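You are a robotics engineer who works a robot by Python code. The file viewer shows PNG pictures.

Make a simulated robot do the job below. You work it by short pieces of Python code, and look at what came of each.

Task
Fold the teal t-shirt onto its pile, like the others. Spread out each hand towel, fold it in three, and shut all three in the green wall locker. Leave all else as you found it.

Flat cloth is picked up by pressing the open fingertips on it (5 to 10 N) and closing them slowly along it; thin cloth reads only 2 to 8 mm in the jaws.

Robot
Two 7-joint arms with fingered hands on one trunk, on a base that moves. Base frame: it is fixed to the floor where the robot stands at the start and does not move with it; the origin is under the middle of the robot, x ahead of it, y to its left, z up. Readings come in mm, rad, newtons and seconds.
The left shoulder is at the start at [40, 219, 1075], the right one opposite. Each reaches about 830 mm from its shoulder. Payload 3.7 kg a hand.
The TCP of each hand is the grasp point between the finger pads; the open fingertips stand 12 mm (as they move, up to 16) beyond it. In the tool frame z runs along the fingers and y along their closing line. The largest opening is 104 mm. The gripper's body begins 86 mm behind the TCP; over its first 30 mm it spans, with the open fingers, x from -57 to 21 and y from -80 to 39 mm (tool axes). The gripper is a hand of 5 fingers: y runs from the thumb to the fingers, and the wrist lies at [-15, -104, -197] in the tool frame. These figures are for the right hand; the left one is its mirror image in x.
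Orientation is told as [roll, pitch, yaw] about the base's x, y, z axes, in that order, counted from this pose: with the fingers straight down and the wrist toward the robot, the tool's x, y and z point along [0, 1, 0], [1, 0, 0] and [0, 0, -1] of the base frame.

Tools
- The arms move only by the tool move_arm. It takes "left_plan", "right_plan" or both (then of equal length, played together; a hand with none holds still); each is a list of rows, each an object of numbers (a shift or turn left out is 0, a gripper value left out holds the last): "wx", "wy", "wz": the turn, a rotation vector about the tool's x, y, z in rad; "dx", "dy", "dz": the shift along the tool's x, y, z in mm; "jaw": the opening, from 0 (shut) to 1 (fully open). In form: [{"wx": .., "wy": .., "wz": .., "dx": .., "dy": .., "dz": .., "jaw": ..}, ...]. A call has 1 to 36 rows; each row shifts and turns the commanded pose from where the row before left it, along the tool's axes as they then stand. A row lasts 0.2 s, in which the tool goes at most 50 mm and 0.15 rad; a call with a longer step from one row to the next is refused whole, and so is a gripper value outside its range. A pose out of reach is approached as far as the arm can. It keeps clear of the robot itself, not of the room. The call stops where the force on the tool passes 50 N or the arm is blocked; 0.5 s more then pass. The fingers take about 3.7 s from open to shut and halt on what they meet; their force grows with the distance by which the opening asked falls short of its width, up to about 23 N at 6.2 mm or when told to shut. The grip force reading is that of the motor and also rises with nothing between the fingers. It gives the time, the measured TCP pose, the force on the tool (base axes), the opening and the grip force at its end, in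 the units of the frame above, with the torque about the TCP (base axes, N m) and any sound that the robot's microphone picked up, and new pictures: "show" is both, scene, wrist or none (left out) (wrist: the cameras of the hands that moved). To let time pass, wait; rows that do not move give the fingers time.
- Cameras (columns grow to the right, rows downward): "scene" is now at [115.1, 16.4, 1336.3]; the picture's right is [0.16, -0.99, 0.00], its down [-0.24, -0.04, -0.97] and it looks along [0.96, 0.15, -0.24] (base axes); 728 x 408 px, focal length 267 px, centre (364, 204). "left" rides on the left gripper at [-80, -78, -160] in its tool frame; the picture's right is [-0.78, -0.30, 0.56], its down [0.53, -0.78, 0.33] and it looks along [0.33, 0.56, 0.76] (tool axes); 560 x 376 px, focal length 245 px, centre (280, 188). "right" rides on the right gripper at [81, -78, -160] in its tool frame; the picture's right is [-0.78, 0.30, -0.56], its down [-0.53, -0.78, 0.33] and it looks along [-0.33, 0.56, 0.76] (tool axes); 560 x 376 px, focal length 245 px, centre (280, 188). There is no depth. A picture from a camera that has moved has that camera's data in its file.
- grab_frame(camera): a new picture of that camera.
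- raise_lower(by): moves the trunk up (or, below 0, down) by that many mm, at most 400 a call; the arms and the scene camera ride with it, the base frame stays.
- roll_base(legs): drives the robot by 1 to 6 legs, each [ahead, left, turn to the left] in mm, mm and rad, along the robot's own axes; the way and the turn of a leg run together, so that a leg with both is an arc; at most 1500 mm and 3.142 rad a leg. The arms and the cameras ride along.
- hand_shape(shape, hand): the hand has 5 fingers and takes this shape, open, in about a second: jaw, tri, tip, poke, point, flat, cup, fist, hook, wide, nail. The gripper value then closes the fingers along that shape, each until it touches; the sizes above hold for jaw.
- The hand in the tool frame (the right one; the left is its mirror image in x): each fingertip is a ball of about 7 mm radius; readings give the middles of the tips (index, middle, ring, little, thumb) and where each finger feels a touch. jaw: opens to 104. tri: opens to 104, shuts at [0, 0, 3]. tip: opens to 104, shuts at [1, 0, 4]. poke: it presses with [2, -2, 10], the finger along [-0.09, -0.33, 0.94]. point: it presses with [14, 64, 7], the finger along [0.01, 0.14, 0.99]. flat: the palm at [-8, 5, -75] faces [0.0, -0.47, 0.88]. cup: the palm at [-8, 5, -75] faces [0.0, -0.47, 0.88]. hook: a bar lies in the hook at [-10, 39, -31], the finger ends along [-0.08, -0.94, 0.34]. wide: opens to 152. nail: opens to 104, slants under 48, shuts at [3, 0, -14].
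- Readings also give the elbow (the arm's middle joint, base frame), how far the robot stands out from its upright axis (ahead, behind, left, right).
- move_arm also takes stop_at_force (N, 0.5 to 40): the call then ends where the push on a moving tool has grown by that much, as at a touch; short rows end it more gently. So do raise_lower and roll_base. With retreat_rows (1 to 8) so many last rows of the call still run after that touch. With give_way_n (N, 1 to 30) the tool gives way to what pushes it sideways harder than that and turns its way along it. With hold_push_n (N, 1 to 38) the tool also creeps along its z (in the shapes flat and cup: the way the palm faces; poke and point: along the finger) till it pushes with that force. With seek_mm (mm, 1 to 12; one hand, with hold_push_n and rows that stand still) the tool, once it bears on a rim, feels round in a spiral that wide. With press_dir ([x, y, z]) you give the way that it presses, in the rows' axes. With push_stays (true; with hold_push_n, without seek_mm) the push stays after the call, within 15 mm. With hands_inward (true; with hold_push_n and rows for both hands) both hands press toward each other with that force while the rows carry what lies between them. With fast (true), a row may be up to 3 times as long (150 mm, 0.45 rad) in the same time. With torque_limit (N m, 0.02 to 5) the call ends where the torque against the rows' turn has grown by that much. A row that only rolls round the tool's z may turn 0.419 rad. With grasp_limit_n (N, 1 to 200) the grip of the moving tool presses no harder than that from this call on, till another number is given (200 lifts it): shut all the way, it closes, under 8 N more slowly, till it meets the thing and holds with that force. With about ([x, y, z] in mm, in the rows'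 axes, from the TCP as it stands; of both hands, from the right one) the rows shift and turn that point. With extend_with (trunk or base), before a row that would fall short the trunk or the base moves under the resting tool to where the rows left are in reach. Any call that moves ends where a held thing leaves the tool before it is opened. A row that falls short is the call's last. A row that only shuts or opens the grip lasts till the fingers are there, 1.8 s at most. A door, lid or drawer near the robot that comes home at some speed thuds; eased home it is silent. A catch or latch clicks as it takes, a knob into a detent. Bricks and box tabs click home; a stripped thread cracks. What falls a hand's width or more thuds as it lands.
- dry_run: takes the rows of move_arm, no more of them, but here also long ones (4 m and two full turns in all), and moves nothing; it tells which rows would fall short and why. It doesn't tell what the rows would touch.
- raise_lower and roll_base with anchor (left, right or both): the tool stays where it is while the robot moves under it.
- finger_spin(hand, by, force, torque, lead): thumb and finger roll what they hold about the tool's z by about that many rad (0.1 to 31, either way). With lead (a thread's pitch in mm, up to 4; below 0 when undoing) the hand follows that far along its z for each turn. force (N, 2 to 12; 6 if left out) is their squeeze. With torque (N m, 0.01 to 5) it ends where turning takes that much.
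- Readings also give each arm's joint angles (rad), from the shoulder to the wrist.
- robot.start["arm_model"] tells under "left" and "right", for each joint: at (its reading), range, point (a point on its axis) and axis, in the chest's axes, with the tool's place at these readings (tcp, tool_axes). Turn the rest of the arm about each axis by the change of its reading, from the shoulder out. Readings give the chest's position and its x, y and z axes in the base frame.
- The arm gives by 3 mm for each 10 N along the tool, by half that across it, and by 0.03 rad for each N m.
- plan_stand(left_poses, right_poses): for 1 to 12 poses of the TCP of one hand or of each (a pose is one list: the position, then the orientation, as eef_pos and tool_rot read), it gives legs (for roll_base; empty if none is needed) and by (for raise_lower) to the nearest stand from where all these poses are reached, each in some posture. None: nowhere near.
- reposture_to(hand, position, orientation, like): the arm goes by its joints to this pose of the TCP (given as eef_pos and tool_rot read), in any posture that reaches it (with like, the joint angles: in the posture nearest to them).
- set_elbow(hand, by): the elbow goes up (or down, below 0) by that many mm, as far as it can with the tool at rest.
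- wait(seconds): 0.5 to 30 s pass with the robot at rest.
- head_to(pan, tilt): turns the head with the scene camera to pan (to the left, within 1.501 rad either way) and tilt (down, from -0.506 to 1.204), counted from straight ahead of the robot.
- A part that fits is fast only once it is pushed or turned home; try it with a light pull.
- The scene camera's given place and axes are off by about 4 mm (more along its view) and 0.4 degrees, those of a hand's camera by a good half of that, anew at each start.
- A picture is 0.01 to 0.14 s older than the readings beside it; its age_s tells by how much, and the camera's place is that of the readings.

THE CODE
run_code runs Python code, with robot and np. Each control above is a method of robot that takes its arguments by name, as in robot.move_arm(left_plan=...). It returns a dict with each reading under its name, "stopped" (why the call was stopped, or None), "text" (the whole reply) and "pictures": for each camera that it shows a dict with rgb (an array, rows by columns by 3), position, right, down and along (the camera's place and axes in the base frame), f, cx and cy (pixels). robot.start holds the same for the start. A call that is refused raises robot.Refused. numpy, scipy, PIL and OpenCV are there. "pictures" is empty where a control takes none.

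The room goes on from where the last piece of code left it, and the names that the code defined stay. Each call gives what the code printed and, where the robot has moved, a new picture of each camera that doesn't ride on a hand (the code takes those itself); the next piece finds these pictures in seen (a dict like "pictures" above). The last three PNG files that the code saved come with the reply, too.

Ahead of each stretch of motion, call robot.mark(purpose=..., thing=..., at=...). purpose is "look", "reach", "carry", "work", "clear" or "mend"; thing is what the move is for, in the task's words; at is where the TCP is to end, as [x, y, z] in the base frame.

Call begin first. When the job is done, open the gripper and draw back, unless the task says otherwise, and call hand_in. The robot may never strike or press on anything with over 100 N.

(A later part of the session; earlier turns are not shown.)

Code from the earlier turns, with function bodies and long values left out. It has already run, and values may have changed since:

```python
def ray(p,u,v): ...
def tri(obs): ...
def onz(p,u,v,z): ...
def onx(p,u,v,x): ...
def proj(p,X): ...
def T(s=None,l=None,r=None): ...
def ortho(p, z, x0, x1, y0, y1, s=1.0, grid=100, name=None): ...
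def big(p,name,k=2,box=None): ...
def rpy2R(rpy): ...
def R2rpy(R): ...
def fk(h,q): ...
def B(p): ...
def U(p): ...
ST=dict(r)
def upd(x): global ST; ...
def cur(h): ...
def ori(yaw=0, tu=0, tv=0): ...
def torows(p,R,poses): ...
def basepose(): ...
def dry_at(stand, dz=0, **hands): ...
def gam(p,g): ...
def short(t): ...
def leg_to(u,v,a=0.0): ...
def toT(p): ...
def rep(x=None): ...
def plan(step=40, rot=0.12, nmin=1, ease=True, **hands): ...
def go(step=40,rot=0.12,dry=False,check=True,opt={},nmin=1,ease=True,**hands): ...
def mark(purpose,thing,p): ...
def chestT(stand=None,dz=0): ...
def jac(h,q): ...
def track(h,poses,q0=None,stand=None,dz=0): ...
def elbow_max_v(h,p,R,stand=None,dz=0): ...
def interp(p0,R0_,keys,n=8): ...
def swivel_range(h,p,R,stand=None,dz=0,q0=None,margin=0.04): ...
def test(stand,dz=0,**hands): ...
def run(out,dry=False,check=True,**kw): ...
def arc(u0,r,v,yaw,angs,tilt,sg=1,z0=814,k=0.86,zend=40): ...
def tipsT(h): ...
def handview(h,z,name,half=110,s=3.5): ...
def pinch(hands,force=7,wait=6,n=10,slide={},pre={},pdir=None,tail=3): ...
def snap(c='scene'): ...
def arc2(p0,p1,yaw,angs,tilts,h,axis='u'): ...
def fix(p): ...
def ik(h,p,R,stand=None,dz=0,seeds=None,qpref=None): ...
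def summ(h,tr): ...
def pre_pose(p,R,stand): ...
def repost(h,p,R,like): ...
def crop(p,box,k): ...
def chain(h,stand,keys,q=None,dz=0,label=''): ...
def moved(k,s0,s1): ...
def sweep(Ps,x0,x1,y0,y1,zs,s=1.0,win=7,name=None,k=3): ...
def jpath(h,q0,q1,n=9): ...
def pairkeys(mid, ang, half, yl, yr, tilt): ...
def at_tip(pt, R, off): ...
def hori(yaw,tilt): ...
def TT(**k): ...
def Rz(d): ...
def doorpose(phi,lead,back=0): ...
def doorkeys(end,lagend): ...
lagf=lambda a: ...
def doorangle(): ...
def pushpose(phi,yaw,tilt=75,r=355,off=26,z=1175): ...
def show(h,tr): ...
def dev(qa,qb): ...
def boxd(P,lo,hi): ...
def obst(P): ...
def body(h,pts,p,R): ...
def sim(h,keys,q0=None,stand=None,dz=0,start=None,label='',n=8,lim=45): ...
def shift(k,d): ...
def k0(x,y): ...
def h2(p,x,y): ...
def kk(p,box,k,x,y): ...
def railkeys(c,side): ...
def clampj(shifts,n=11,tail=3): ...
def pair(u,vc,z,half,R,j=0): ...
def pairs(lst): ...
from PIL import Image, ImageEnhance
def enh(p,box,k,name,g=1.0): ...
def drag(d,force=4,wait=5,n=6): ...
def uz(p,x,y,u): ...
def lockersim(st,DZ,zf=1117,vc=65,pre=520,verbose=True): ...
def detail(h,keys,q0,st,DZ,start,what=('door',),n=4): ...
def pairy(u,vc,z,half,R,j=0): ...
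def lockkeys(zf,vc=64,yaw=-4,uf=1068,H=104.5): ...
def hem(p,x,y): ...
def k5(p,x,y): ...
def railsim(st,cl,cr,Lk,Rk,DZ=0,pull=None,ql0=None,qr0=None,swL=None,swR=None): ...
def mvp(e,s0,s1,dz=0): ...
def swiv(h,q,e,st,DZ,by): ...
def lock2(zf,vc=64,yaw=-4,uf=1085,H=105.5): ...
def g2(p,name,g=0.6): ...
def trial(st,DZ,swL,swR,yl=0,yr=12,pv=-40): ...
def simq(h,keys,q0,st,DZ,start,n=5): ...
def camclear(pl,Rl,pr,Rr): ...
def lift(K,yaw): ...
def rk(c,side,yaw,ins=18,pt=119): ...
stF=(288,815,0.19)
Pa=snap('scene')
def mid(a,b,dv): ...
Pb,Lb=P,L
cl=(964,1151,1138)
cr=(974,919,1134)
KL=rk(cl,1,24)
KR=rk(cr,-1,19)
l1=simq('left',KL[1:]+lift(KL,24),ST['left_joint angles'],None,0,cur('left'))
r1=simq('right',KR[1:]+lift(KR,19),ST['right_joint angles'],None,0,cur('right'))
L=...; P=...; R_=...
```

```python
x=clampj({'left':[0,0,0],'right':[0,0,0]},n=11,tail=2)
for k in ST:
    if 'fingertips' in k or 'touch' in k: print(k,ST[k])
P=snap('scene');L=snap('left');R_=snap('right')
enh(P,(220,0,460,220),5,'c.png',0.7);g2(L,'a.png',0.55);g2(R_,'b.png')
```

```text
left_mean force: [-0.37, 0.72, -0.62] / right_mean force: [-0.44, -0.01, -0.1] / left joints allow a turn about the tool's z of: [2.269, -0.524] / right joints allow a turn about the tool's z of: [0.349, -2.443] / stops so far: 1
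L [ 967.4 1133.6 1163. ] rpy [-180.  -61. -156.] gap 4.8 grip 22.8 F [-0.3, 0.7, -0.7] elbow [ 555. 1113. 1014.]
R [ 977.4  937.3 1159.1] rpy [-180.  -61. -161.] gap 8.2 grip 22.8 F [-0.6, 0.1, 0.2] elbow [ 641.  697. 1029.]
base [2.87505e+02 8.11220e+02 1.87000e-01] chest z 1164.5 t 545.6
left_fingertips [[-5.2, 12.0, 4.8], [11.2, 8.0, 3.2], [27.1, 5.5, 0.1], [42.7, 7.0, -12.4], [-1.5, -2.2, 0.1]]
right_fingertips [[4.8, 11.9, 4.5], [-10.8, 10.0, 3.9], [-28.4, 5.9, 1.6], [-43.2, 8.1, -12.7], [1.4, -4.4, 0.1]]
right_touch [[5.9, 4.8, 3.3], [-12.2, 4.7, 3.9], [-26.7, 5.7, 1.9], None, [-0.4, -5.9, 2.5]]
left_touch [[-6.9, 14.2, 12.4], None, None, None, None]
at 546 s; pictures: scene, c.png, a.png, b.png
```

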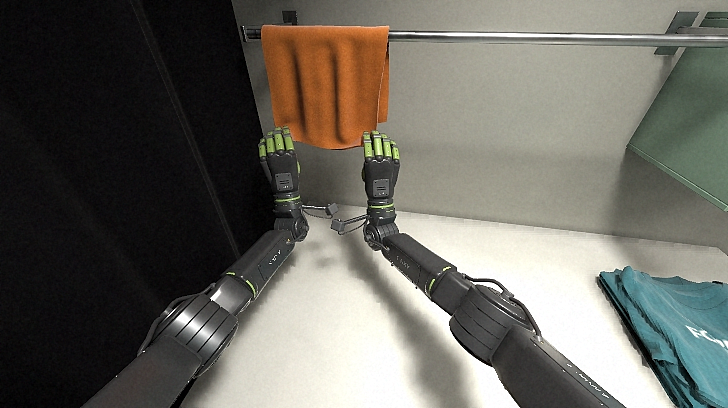

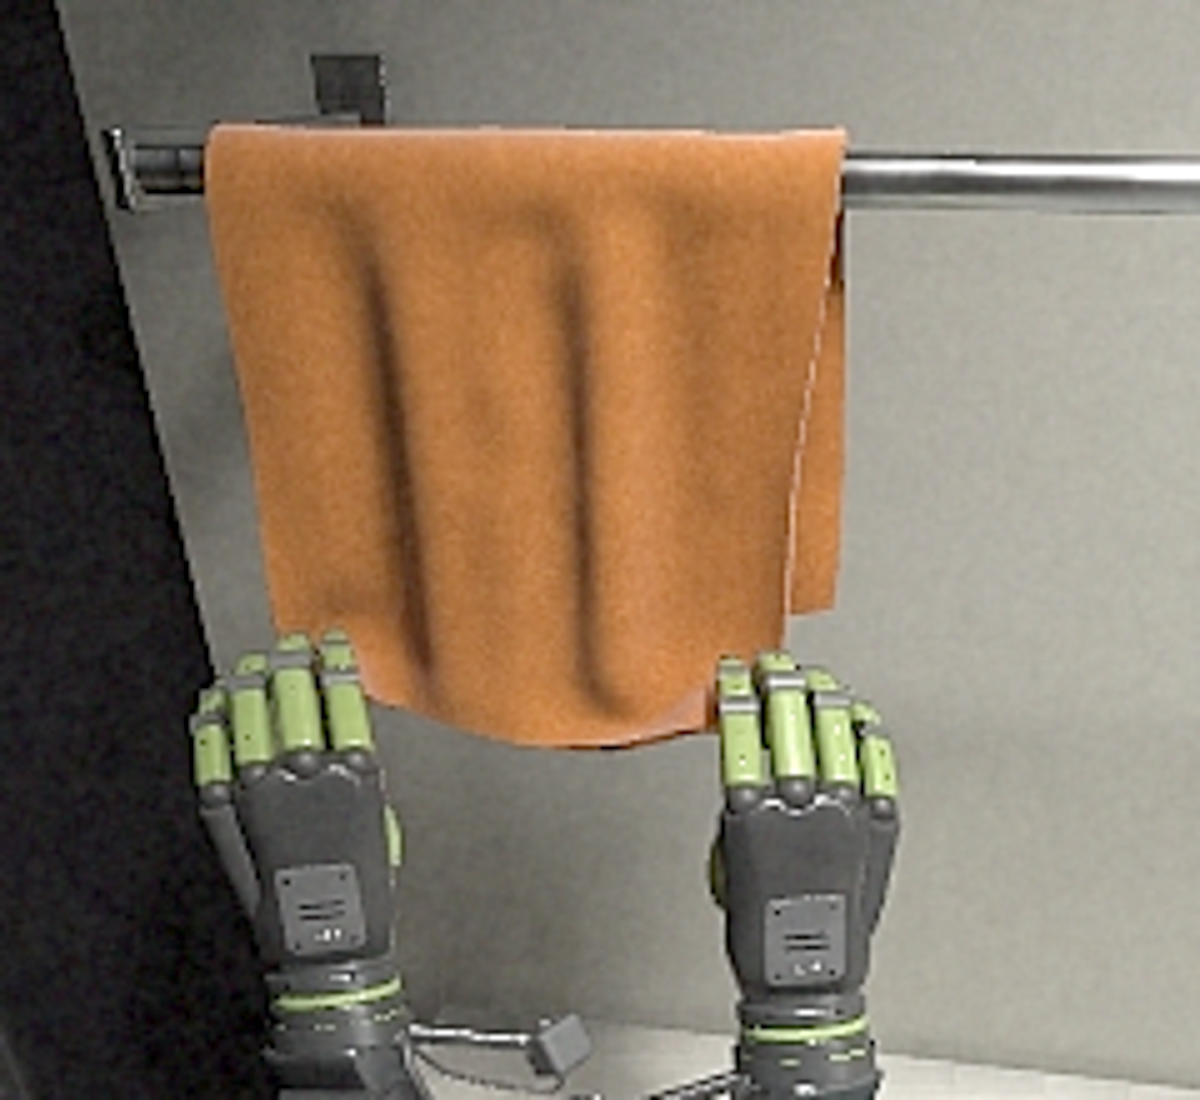

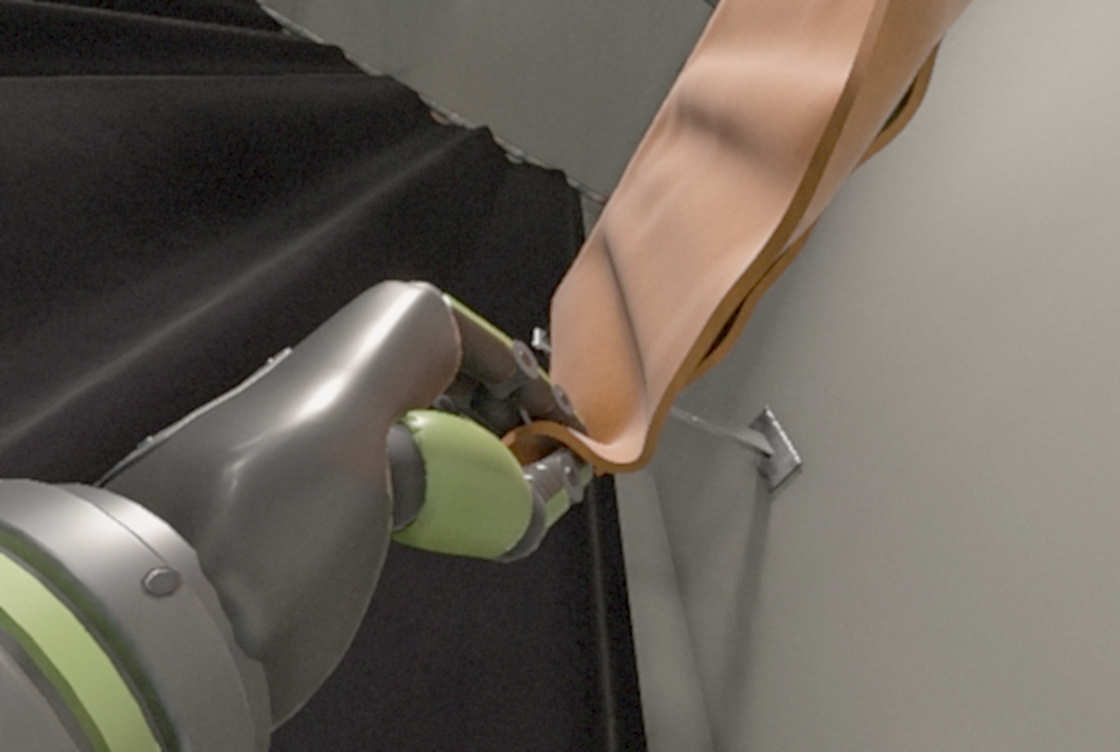

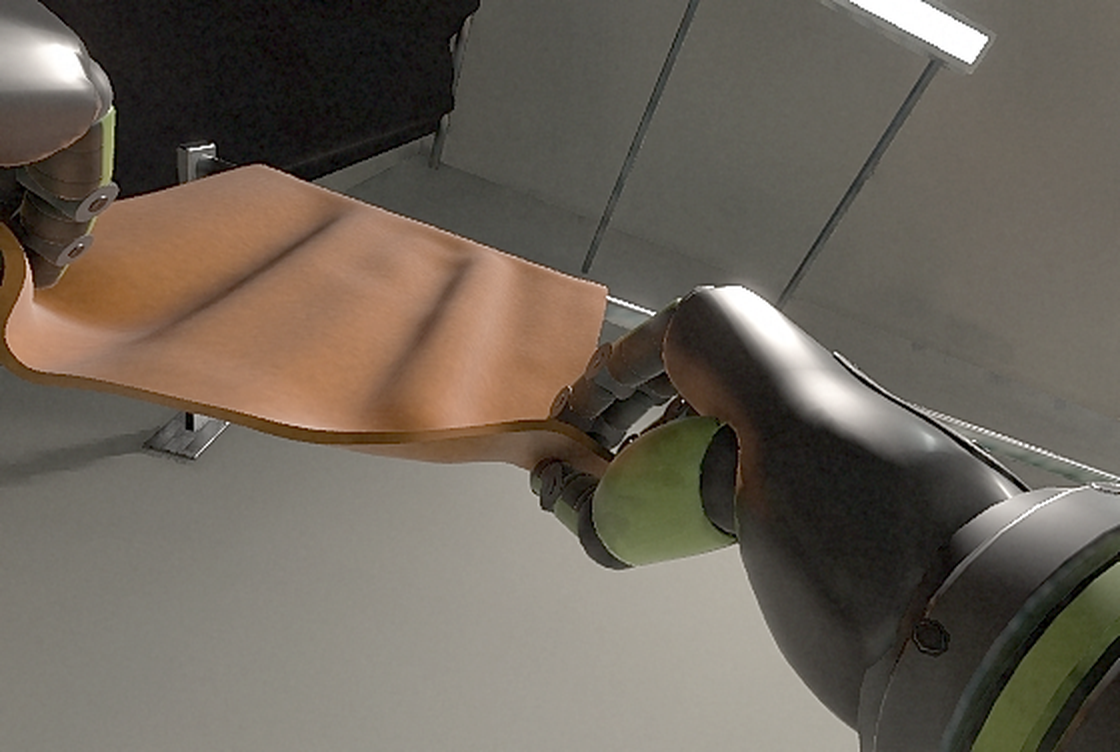

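```python
print([l for l in x['text'].split('\n') if 'touch' in l])
s1=basepose()
def rel(u,v,z,yaw,tilt,s=None):
    s=s or basepose(); A=Rz(np.degrees(s[2])); return (A@np.array([u,v,0.])+[s[0],s[1],z],hori(yaw+np.degrees(s[2]),tilt),0)
for nm,(ue,ve,ye) in dict(a=(570,95,6),b=(590,80,6),c=(560,70,3),d=(600,110,8)).items():
    pl_,pr_=cur('left')[0],cur('right')[0]
    eL=rel(ue+6,ve+105,1280,ye+2,96);eR=rel(ue-6,ve-105,1280,ye,96)
    Lk=[(pl_*0.58+eL[0]*0.42+[0,0,-8],hori(22,112),0),eL];Rk=[(pr_*0.58+eR[0]*0.42+[0,0,-8],hori(18,112),0),eR]
    l1=simq('left',Lk,ST['left_joint angles'],None,0,cur('left'));r1=simq('right',Rk,ST['right_joint angles'],None,0,cur('right'))
    print(nm,eL[0].round(),eR[0].round(),camclear(eL[0],eL[1],eR[0],eR[1]),camclear(Lk[0][0],Lk[0][1],Rk[0][0],Rk[0][1]))
    for r in (l1,r1): print('   ',r['m'].round(2),round(r['err'],3),r['q'].round(2),r['E'].round(),r['maxv'].round(),{k:round(v) for k,v in r['w'].items() if v<70})
    # on to the laying pose at the table
    st=(30,520,0.0); K=pairs([(720,525,1270,108,ori(0,86)),(856,525,1232,108,ori(0,80)),(826,525,1195,108,ori(0,76)),(655,525,1025,108,ori(0,58)),(500,525,868,108,ori(0,40)),(459,525,828,108,ori(0,35))])
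    for h,k,r in (('left',K[0],l1),('right',K[1],r1)):
        r=simq(h,k,r['q'],st,0,mvp(r['e'],s1,st)); print('      lay',r['m'].round(2),round(r['err'],3),r['q'].round(2),r['E'].round(),{k:round(v) for k,v in r['w'].items() if v<40})
```

```text
[]
a [ 816. 1115. 1280.] [ 844.  906. 1280.] (np.float64(55.0), np.float64(55.0)) (np.float64(58.0), np.float64(58.0))
    [1.74 0.54 1.86 0.47 0.62 0.82 0.46] 0.002 [ 0.63  0.25 -0.29  2.05 -0.88 -0.55  0.93] [ 466. 1142.  927.] 1158.0 {'table': 46, 'curt': 19}
    [1.91 0.39 1.52 0.59 0.78 0.76 0.37] 0.001 [ 0.77  0.05 -0.66  1.92 -1.08 -0.68  1.1 ] [596. 644. 948.] 678.0 {}
      lay [0.95 0.18 2.04 0.33 1.08 1.14 1.11] 0.002 [-0.2   0.25 -0.53  2.19 -0.68 -0.86  0.79] [ 25. 808. 858.] {}
      lay [1.03 0.36 1.93 0.34 1.31 1.05 1.14] 0.001 [-0.13  0.33 -0.64  2.18 -0.72 -0.96  0.91] [ 48. 212. 861.] {}
b [ 839. 1104. 1280.] [ 866.  895. 1280.] (np.float64(55.0), np.float64(55.0)) (np.float64(58.0), np.float64(58.0))
    [1.77 0.47 1.86 0.55 0.62 0.81 0.46] 0.001 [ 0.66  0.16 -0.28  1.96 -0.95 -0.49  0.93] [ 481. 1118.  929.] 1153.0 {'table': 51, 'curt': 24}
    [1.9  0.38 1.52 0.64 0.78 0.76 0.36] 0.001 [ 0.8   0.09 -0.64  1.87 -1.08 -0.65  1.17] [605. 631. 956.] 679.0 {}
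      lay [0.95 0.17 2.04 0.33 1.07 1.13 1.11] 0.002 [-0.2   0.25 -0.53  2.19 -0.68 -0.87  0.79] [ 25. 808. 858.] {}
      lay [1.05 0.39 1.9  0.34 1.35 1.02 1.14] 0.002 [-0.1   0.35 -0.67  2.18 -0.72 -0.98  0.94] [ 55. 204. 863.] {}
c [ 811. 1088. 1280.] [ 838.  880. 1280.] (np.float64(49.0), np.float64(49.0)) (np.float64(58.0), np.float64(58.0))
    [1.73 0.52 1.86 0.43 0.62 0.82 0.47] 0.001 [ 0.62  0.23 -0.33  2.08 -0.86 -0.56  0.91] [ 467. 1136.  925.] 1153.0 {'table': 43, 'curt': 24}
    [1.89 0.4  1.52 0.52 0.79 0.76 0.38] 0.0 [ 0.75  0.09 -0.65  1.99 -1.05 -0.73  1.04] [594. 629. 944.] 675.0 {}
      lay [0.95 0.18 2.04 0.33 1.08 1.13 1.11] 0.002 [-0.2   0.25 -0.53  2.19 -0.68 -0.87  0.79] [ 25. 808. 858.] {}
      lay [1.03 0.37 1.93 0.34 1.31 1.05 1.14] 0.001 [-0.12  0.33 -0.64  2.18 -0.72 -0.96  0.91] [ 48. 211. 861.] {}
d [ 843. 1135. 1280.] [ 870.  927. 1280.] (np.float64(59.0), np.float64(59.0)) (np.float64(58.0), np.float64(58.0))
    [1.79 0.52 1.86 0.59 0.62 0.81 0.45] 0.001 [ 0.67  0.21 -0.24  1.92 -0.96 -0.48  0.98] [ 479. 1134.  934.] 1161.0 {'table': 55, 'curt': 16}
    [1.9  0.37 1.52 0.66 0.78 0.75 0.36] 0.001 [ 0.82  0.02 -0.65  1.78 -1.14 -0.61  1.22] [605. 655. 960.] 683.0 {}
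      lay [0.95 0.18 2.04 0.33 1.08 1.13 1.11] 0.002 [-0.2   0.25 -0.53  2.19 -0.68 -0.87  0.79] [ 25. 808. 858.] {}
      lay [1.04 0.38 1.91 0.34 1.32 1.04 1.13] 0.002 [-0.12  0.34 -0.65  2.18 -0.72 -0.97  0.93] [ 51. 208. 862.] {}
at 546 s; pictures: none, as the robot has not moved
```

```python
for nm,(ue,ve,ye,du,dv,dz,pt) in dict(a=(585,60,4,-25,-22,60,108),b=(600,50,4,-20,-25,60,106),c=(600,50,4,-30,-35,55,108),d=(610,60,6,-20,-20,65,106)).items():
    eL=rel(ue+6,ve+105,1282,ye+2,94);eR=rel(ue-6,ve-105,1282,ye,94)
    Lk=[(pl_+[du-3,dv+3,dz],hori(22,pt),0),eL];Rk=[(pr_+[du,dv-3,dz+3],hori(18,pt),0),eR]
    l1=simq('left',Lk,ST['left_joint angles'],None,0,cur('left'));r1=simq('right',Rk,ST['right_joint angles'],None,0,cur('right'))
    print(nm,eL[0].round(),eR[0].round(),camclear(eL[0],eL[1],eR[0],eR[1]),camclear(Lk[0][0],Lk[0][1],Rk[0][0],Rk[0][1]))
    for r in (l1,r1): print('   ',r['m'].round(2),round(r['err'],3),r['q'].round(2),r['E'].round(),r['maxv'].round(),{k:round(v) for k,v in r['w'].items() if v<70})
```

```text
a [ 838. 1083. 1282.] [ 865.  875. 1282.] (np.float64(51.0), np.float64(51.0)) (np.float64(62.0), np.float64(62.0))
    [1.8  0.43 1.86 0.52 0.63 0.83 0.46] 0.001 [ 0.68  0.15 -0.32  1.99 -0.84 -0.55  0.83] [ 487. 1114.  932.] 1138.0 {'table': 56, 'curt': 39}
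    [1.9  0.39 1.53 0.58 0.79 0.78 0.37] 0.0 [ 0.8   0.13 -0.63  1.93 -0.96 -0.71  1.06] [607. 619. 957.] 676.0 {}
b [ 854. 1076. 1282.] [ 881.  868. 1282.] (np.float64(51.0), np.float64(51.0)) (np.float64(62.0), np.float64(62.0))
    [1.82 0.4  1.87 0.59 0.63 0.84 0.47] 0.001 [ 0.7   0.09 -0.3   1.92 -0.89 -0.51  0.84] [ 495. 1097.  935.] 1135.0 {'table': 60, 'curt': 42}
    [1.9  0.4  1.53 0.62 0.8  0.79 0.37] 0.0 [ 0.82  0.16 -0.62  1.89 -0.97 -0.68  1.12] [613. 610. 963.] 675.0 {}
c [ 854. 1076. 1282.] [ 881.  868. 1282.] (np.float64(51.0), np.float64(51.0)) (np.float64(62.0), np.float64(62.0))
    [1.81 0.38 1.86 0.59 0.63 0.83 0.47] 0.002 [ 0.69  0.09 -0.3   1.92 -0.89 -0.51  0.84] [ 495. 1096.  934.] 1134.0 {'table': 58, 'curt': 43}
    [1.91 0.4  1.53 0.62 0.79 0.79 0.37] 0.0 [ 0.83  0.17 -0.63  1.89 -0.97 -0.69  1.13] [614. 608. 965.] 673.0 {}
d [ 862. 1088. 1282.] [ 889.  879. 1282.] (np.float64(55.0), np.float64(55.0)) (np.float64(62.0), np.float64(62.0))
    [1.83 0.38 1.87 0.63 0.63 0.84 0.47] 0.002 [ 0.7   0.06 -0.27  1.88 -0.93 -0.48  0.84] [ 499. 1090.  936.] 1137.0 {'table': 64, 'curt': 40}
    [1.9  0.39 1.53 0.67 0.8  0.8  0.37] 0.0 [ 0.85  0.15 -0.63  1.84 -0.98 -0.65  1.17] [617. 614. 968.] 676.0 {}
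at 546 s; pictures: none, as the robot has not moved
```

```python
eL=rel(585+6,58+105,1282,6,94);eR=rel(585-6,58-105,1282,4,94)
Lk=[(pl_+[-33,-27,56],hori(22,108),0),eL];Rk=[(pr_+[-30,-33,59],hori(18,108),0),eR]
mark('carry','orange hand towel',np.array([459,417,828.]))
x=go(step=22,left=Lk,right=Rk)
P=snap('scene');L=snap('left');R_=snap('right')
g2(L,'a.png',0.6);g2(R_,'b.png')
```

```text
elbow worst 1283 predicted 1135
    left joints allow a turn about the tool's z of: [5.411, -0.873] / right joints allow a turn about the tool's z of: [0.873, -2.443] / stops so far: 1
L [ 837.  1081.  1283.3] rpy [ 177.  -86. -160.] gap 2.1 grip 23.3 F [-0.1, 0.7, -0.5] elbow [ 489. 1153.  948.]
R [ 864.3  870.9 1281.8] rpy [ 176.  -86. -162.] gap 3.0 grip 22.6 F [-0.5, -0.1, -0.1] elbow [621. 596. 970.]
base [2.87505e+02 8.11220e+02 1.87000e-01] chest z 1163.2 t 548.8
at 549 s; pictures: scene, a.png, b.png
```

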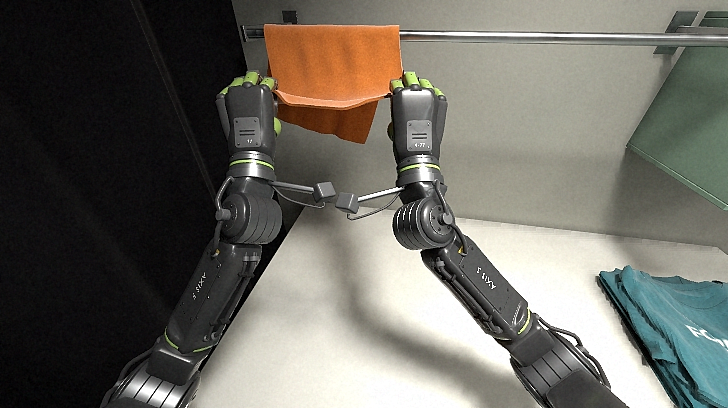

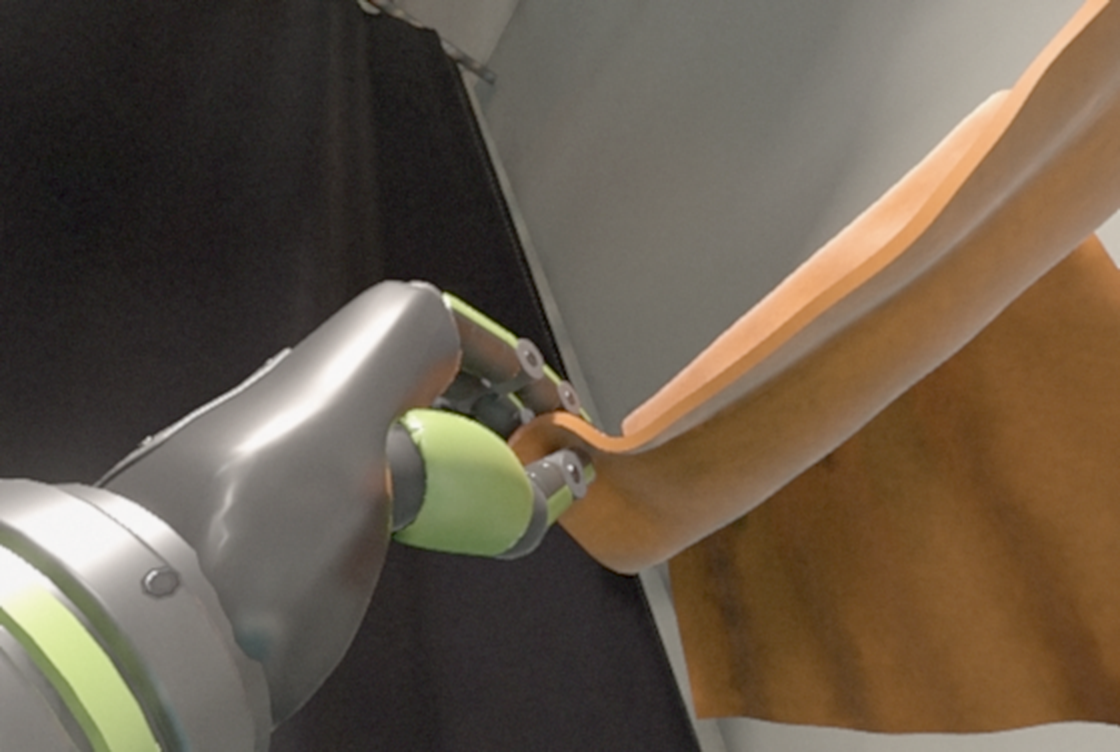

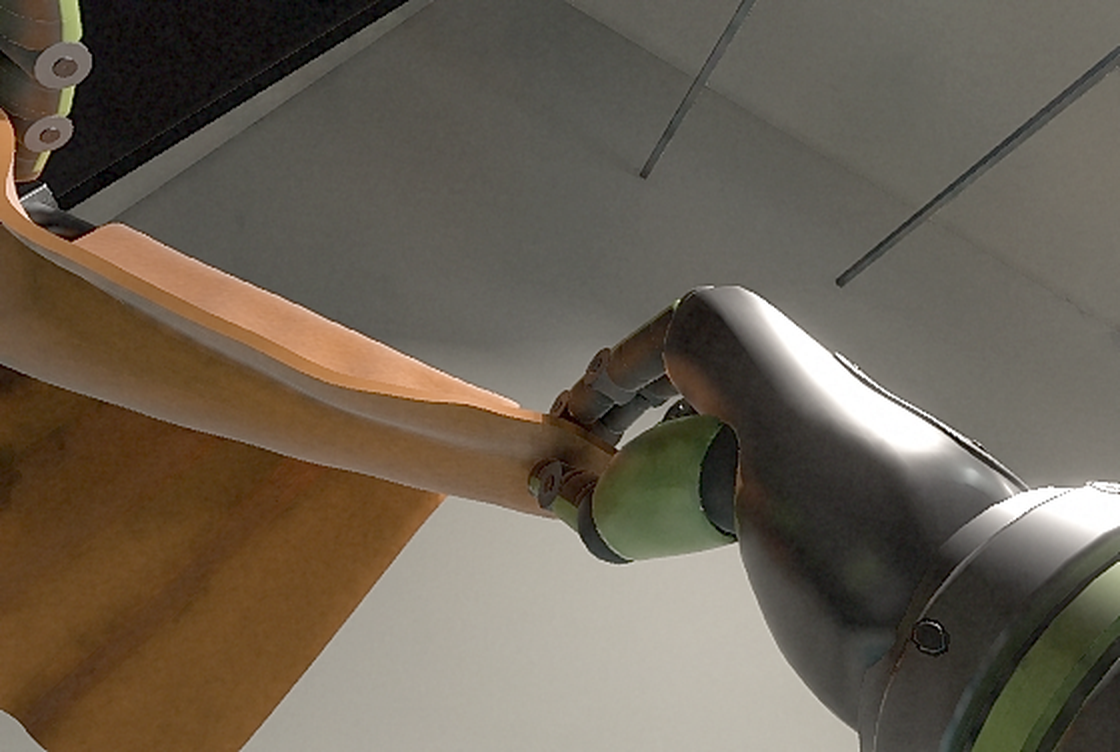

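```python
x=rep(robot.roll_base(legs=[leg_to(22,520,0.0)]))
P=snap('scene');L=snap('left');R_=snap('right')
g2(P,'c.png',0.8);g2(L,'a.png',0.6);g2(R_,'b.png')
```

```text
stops so far: 1
L [ 611.1  677.6 1283.3] rpy [ 177.  -86. -171.] gap 2.1 grip 23.3 F [0.1, 0.5, -0.9] elbow [283. 815. 948.]
R [ 597.2  466.8 1282.6] rpy [ 175.  -86. -172.] gap 3.0 grip 22.7 F [-0.3, 0.2, -0.3] elbow [308. 245. 970.]
base [ 22.208 521.535   0.   ] chest z 1162.9 t 552.0
at 553 s; pictures: scene, c.png, a.png, b.png
```

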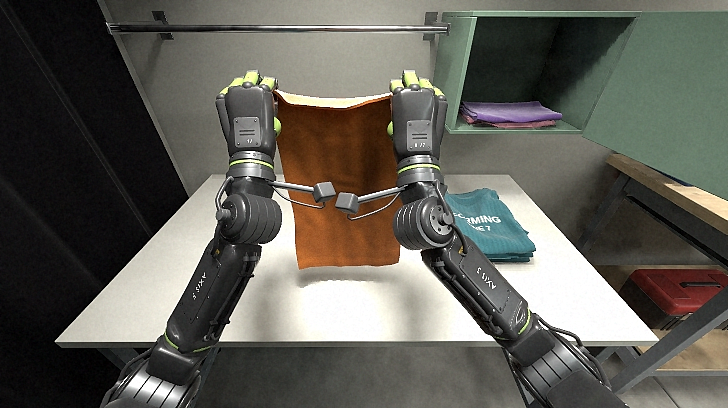

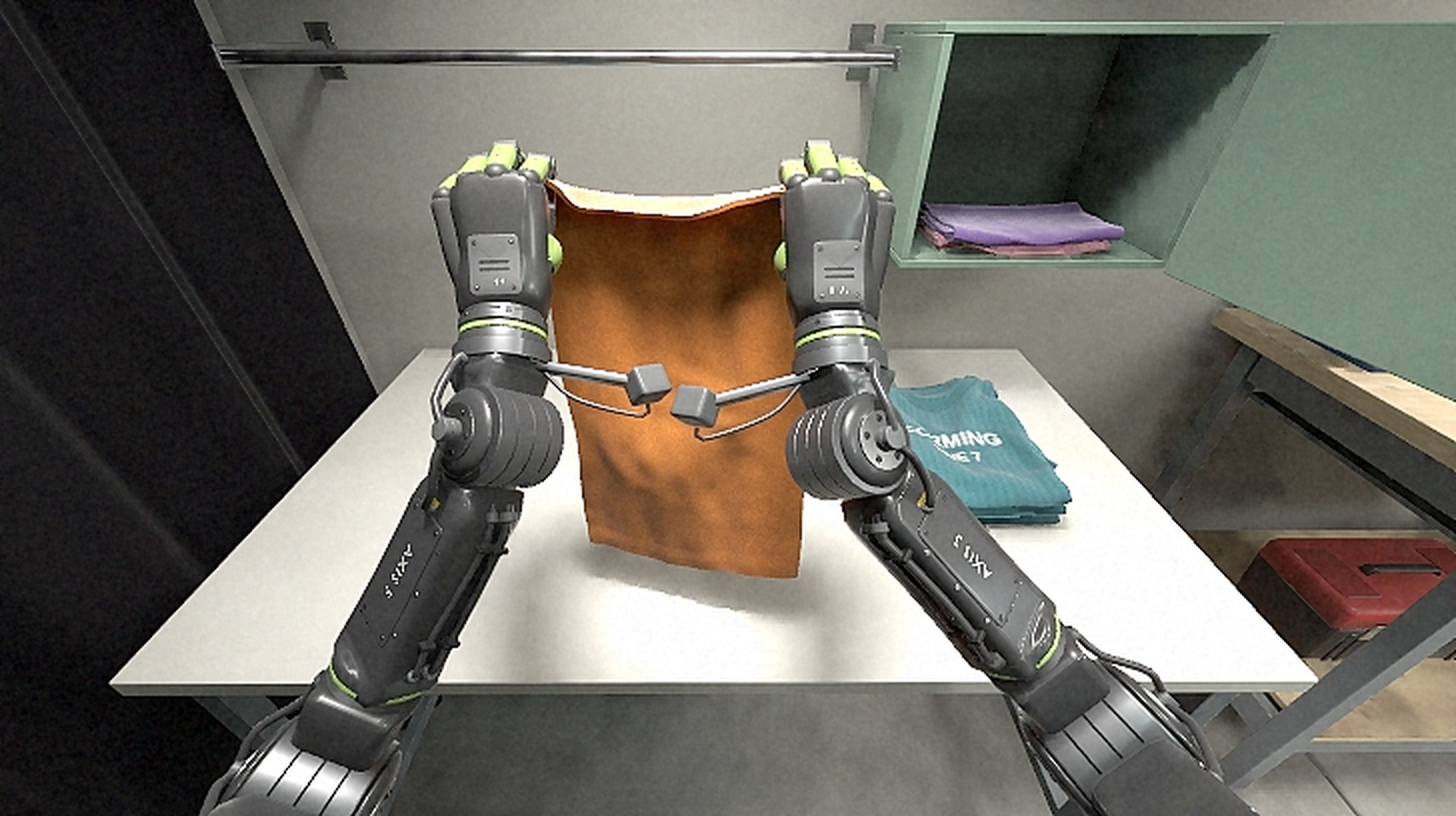

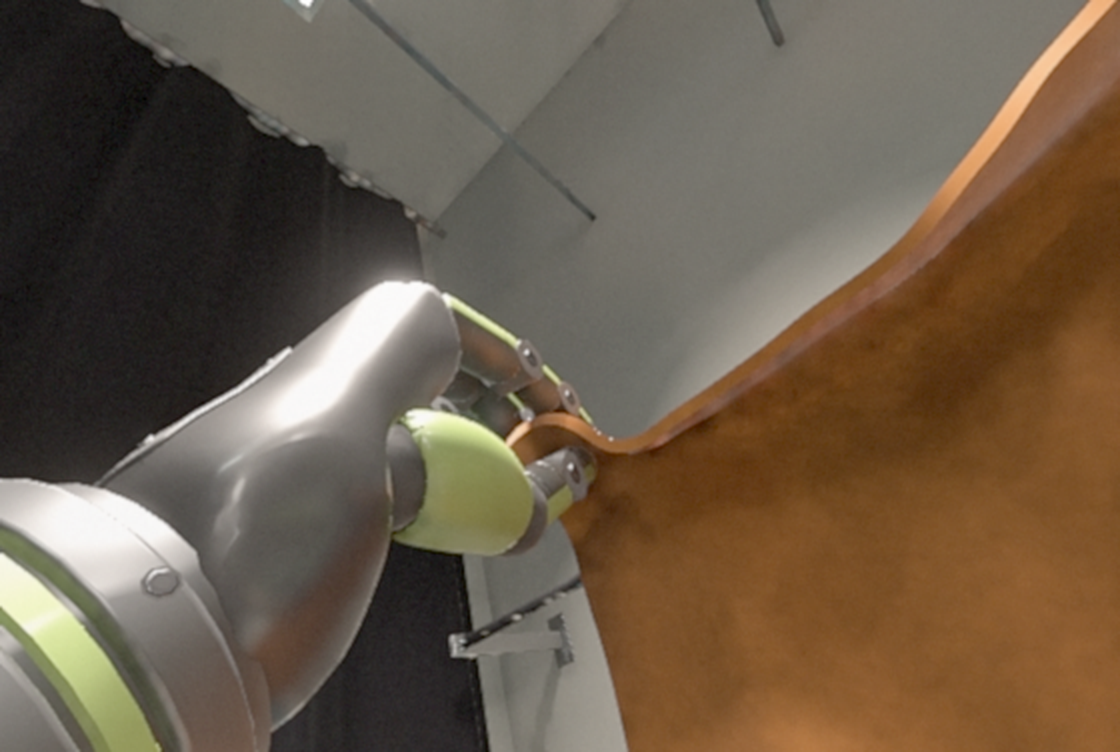

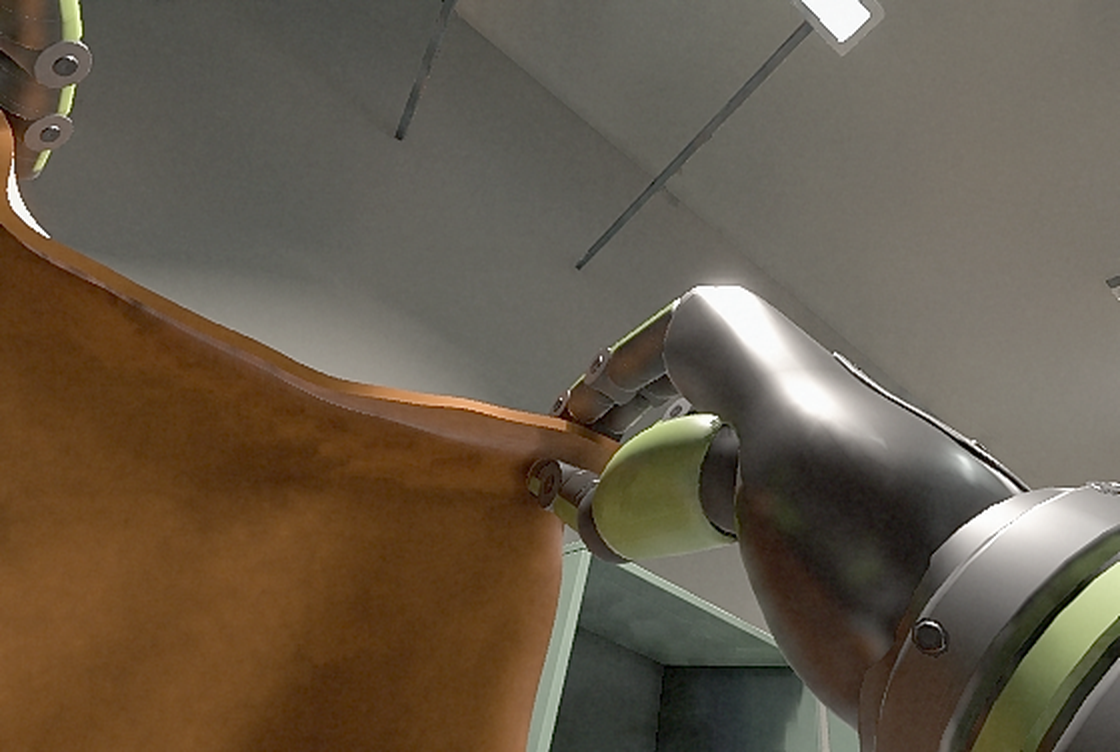

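```python
VC=524;H=108
Lk,Rk=pairs([(715,545,1272,107,hori(2,87)),(850,VC,1238,H,ori(0,80))])
L2,R2=pairs([(822,VC,1198,H,ori(0,76)),(655,VC,1025,H,ori(0,58)),(500,VC,868,H,ori(0,40)),(459,VC,828,H,ori(0,35))])
sim('left',Lk+L2);sim('right',Rk+R2)
x=go(step=18,left=Lk,right=Rk)
P=snap('scene');P2_=snap('scene');L=snap('left');R_=snap('right')
enh(P,(230,40,520,300),4,'c.png',0.8)
```

```text
left err 0.002 margins [1.04 0.35 1.95 0.34 1.28 1.06 1.15] q_end [-0.11  0.33 -0.61  2.17 -0.68 -0.94  0.89] elbow end [ 44. 833. 860.] max v 833.0 min z 858.0
       near: {}
   right err 0.001 margins [1.18 0.43 1.77 0.35 1.46 0.92 1.13] q_end [ 0.03  0.47 -0.8   2.17 -0.69 -1.09  1.09] elbow end [ 85. 172. 875.] max v 305.0 min z 875.0
       near: {}
    left joints allow a turn about the tool's z of: [0.524, -1.047] / right joints allow a turn about the tool's z of: [0.873, -0.524] / stops so far: 1
L [ 852.4  632.7 1236.9] rpy [  1. -80.  -1.] gap 1.9 grip 23.0 F [-0.1, 0.6, -0.8] elbow [ 371.  738. 1082.]
R [ 852.3  417.8 1237.1] rpy [  1. -80.  -1.] gap 0.0 grip 22.9 F [-0.3, -0.1, -0.6] elbow [ 371.  301. 1091.]
base [ 22.108 521.539   0.   ] chest z 1163.3 t 560.5
at 561 s; pictures: scene, c.png
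```

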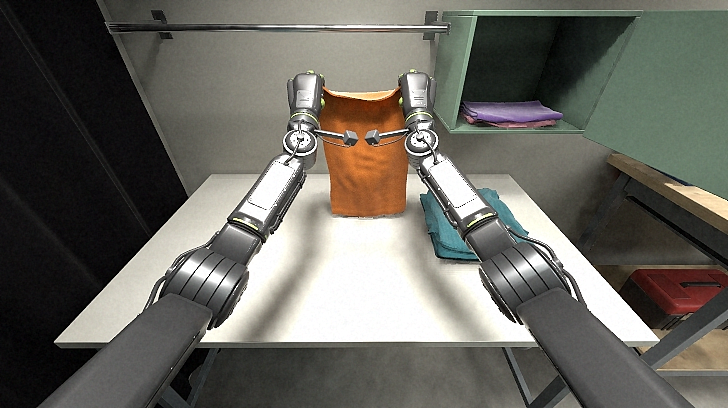

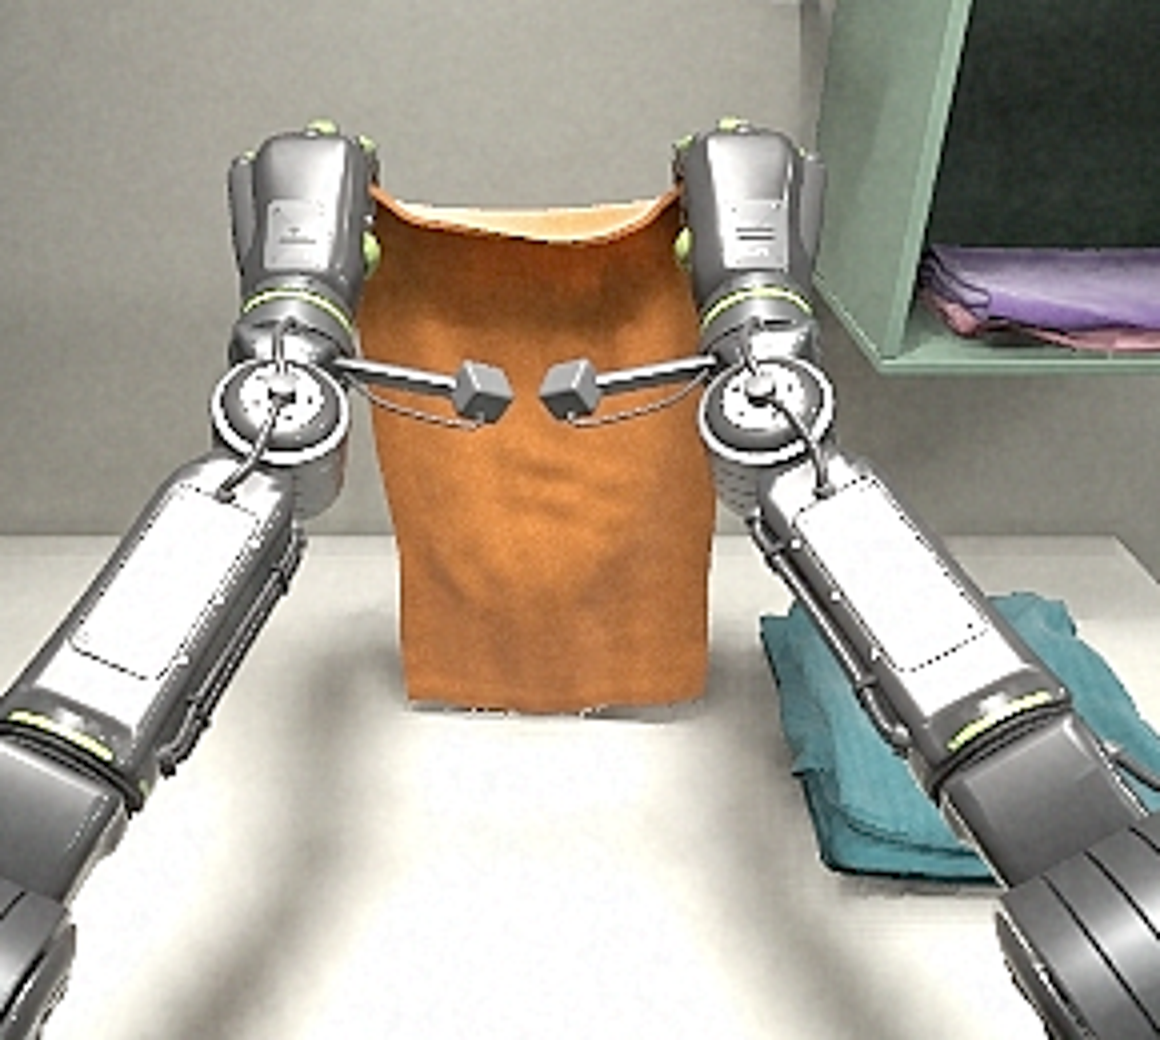

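```python
L2,R2=pairs([(814,VC,1203,H,ori(0,76)),(650,VC,1027,H,ori(0,58)),(500,VC,868,H,ori(0,40)),(459,VC,828,H,ori(0,35))])
mark('work','orange hand towel',R2[-1][0])
x=go(step=24,left=L2,right=R2)
P=snap('scene');L=snap('left');R_=snap('right')
ortho(P,805,400,940,330,730,s=1.8,grid=20,name='b.png')
Image.fromarray(np.hstack([L['rgb'],R_['rgb']])).resize((1680,564),Image.LANCZOS).save('c.png')
```

```text
left joints allow a turn about the tool's z of: [5.585, -1.047] / right joints allow a turn about the tool's z of: [1.047, -5.585] / stops so far: 1
L [459.8 631.3 827.3] rpy [ -0. -35.  -0.] gap 1.7 grip 23.2 F [0.0, 0.6, -0.3] elbow [ 76. 870. 875.]
R [456.4 415.4 830. ] rpy [ -0. -35.   0.] gap 0.0 grip 23.0 F [-0.3, 0.1, -0.2] elbow [ 86. 170. 875.]
base [ 22.208 521.535   0.   ] chest z 1163.4 t 567.8
at 568 s; pictures: scene, b.png, c.png
```

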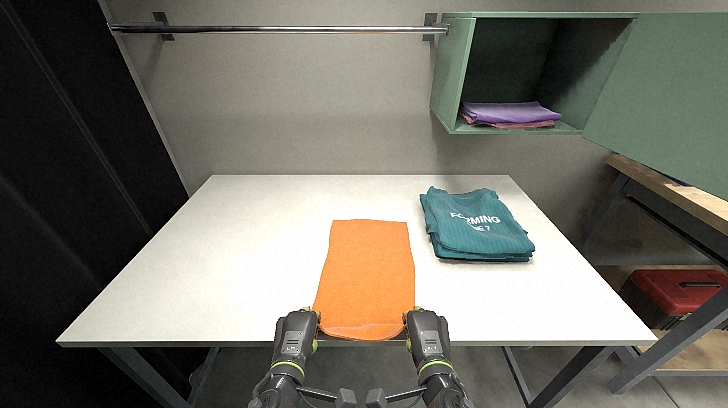

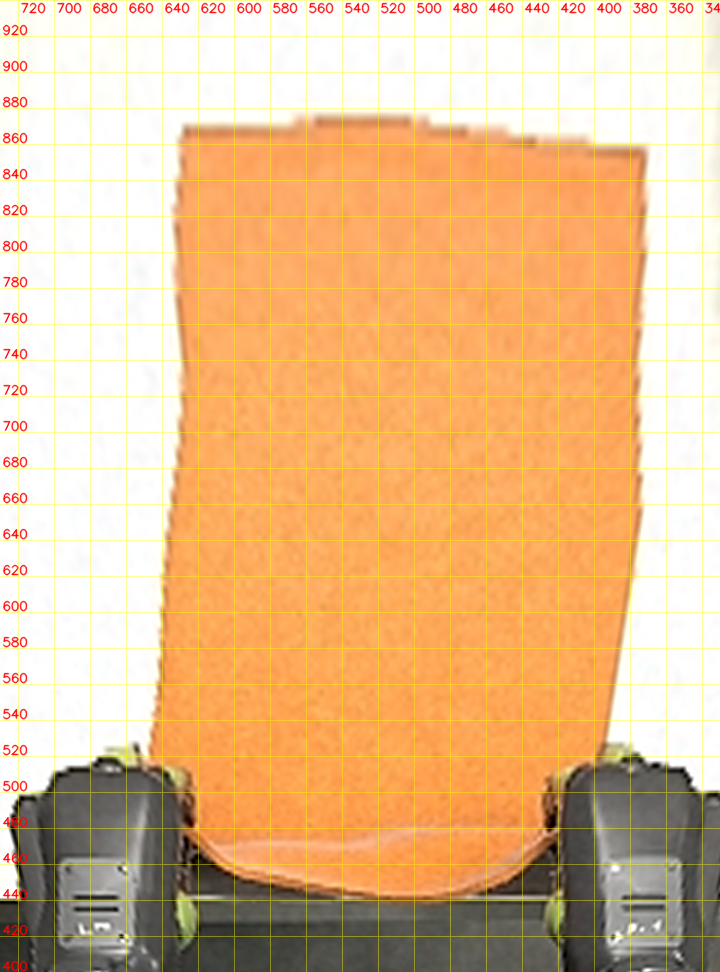

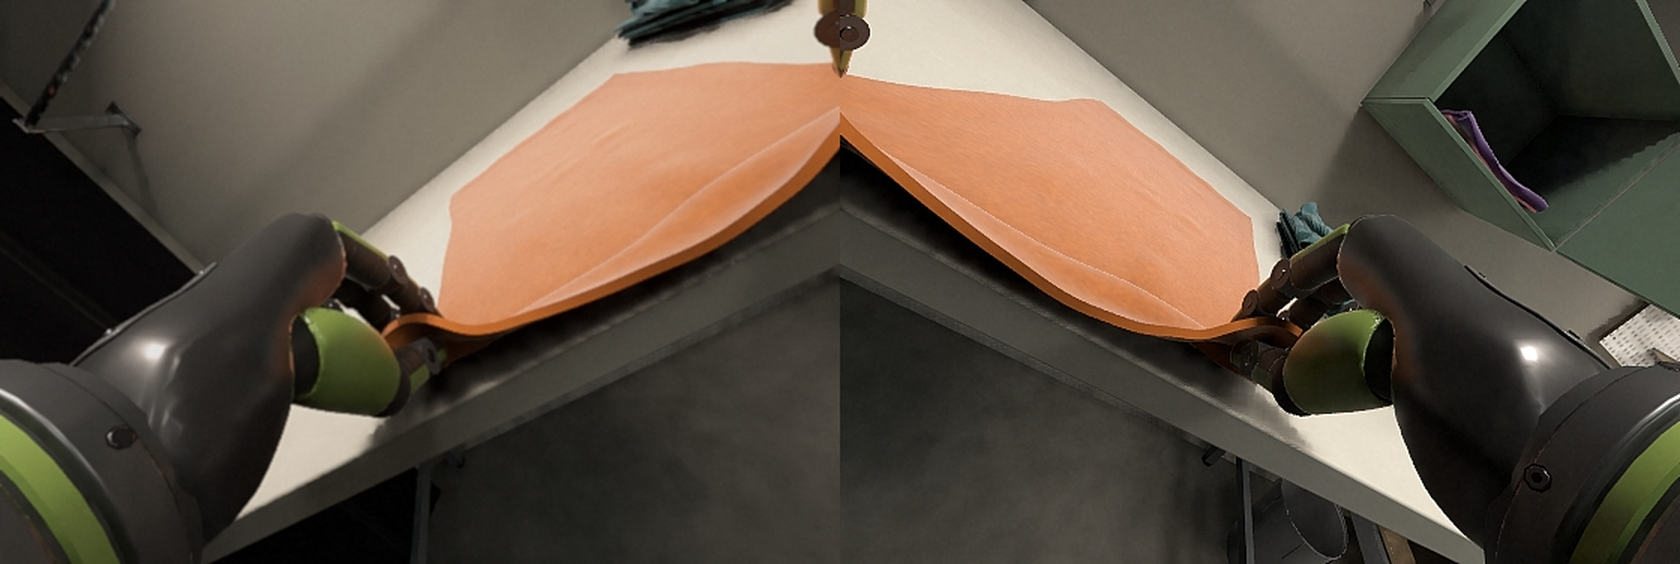

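```python
Lk,Rk=pairs([(452,VC,829,H,ori(0,36),0.18),(436,VC,827,H,ori(0,40),0.34),(420,VC,816,H,ori(0,50),0.46),(414,VC,807,H,ori(0,62),0.48)])
mark('clear','orange hand towel',Rk[-1][0])
x=go(step=7,nmin=10,ease=False,left=Lk,right=Rk)
x=rep(robot.wait(seconds=1))
P=snap('scene');L=snap('left');R_=snap('right')
ortho(P,805,380,920,330,730,s=1.8,grid=20,name='b.png')
Image.fromarray(np.hstack([L['rgb'],R_['rgb']])).resize((1680,564),Image.LANCZOS).save('c.png')
```

```text
left joints allow a turn about the tool's z of: [4.712, -1.571] / right joints allow a turn about the tool's z of: [1.745, -4.712] / stops so far: 1
L [412.9 632.2 807.7] rpy [ -0. -62.   0.] gap 49.2 grip 0.0 F [-0.1, 0.6, -0.5] elbow [ 14. 871. 879.]
R [414.2 415.8 807. ] rpy [ -0. -62.  -0.] gap 49.0 grip 0.1 F [-0.1, 0.4, 0.2] elbow [ 31. 165. 877.]
base [ 22.108 521.539   0.   ] chest z 1162.4 t 571.1
    left_mean force: [-0.11, 0.66, -0.47] / right_mean force: [-0.17, 0.37, 0.04] / stops so far: 1
L [412.9 632.1 807.8] rpy [ -0. -62.   0.] gap 49.2 grip 0.0 F [-0.1, 0.8, -0.6] elbow [ 14. 871. 879.]
R [414.3 416.  807. ] rpy [ -0. -62.  -0.] gap 49.0 grip 0.1 F [-0.1, 0.4, 0.0] elbow [ 31. 165. 877.]
base [ 22.208 521.535   0.   ] chest z 1162.4 t 572.1
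at 572 s; pictures: scene, b.png, c.png
```

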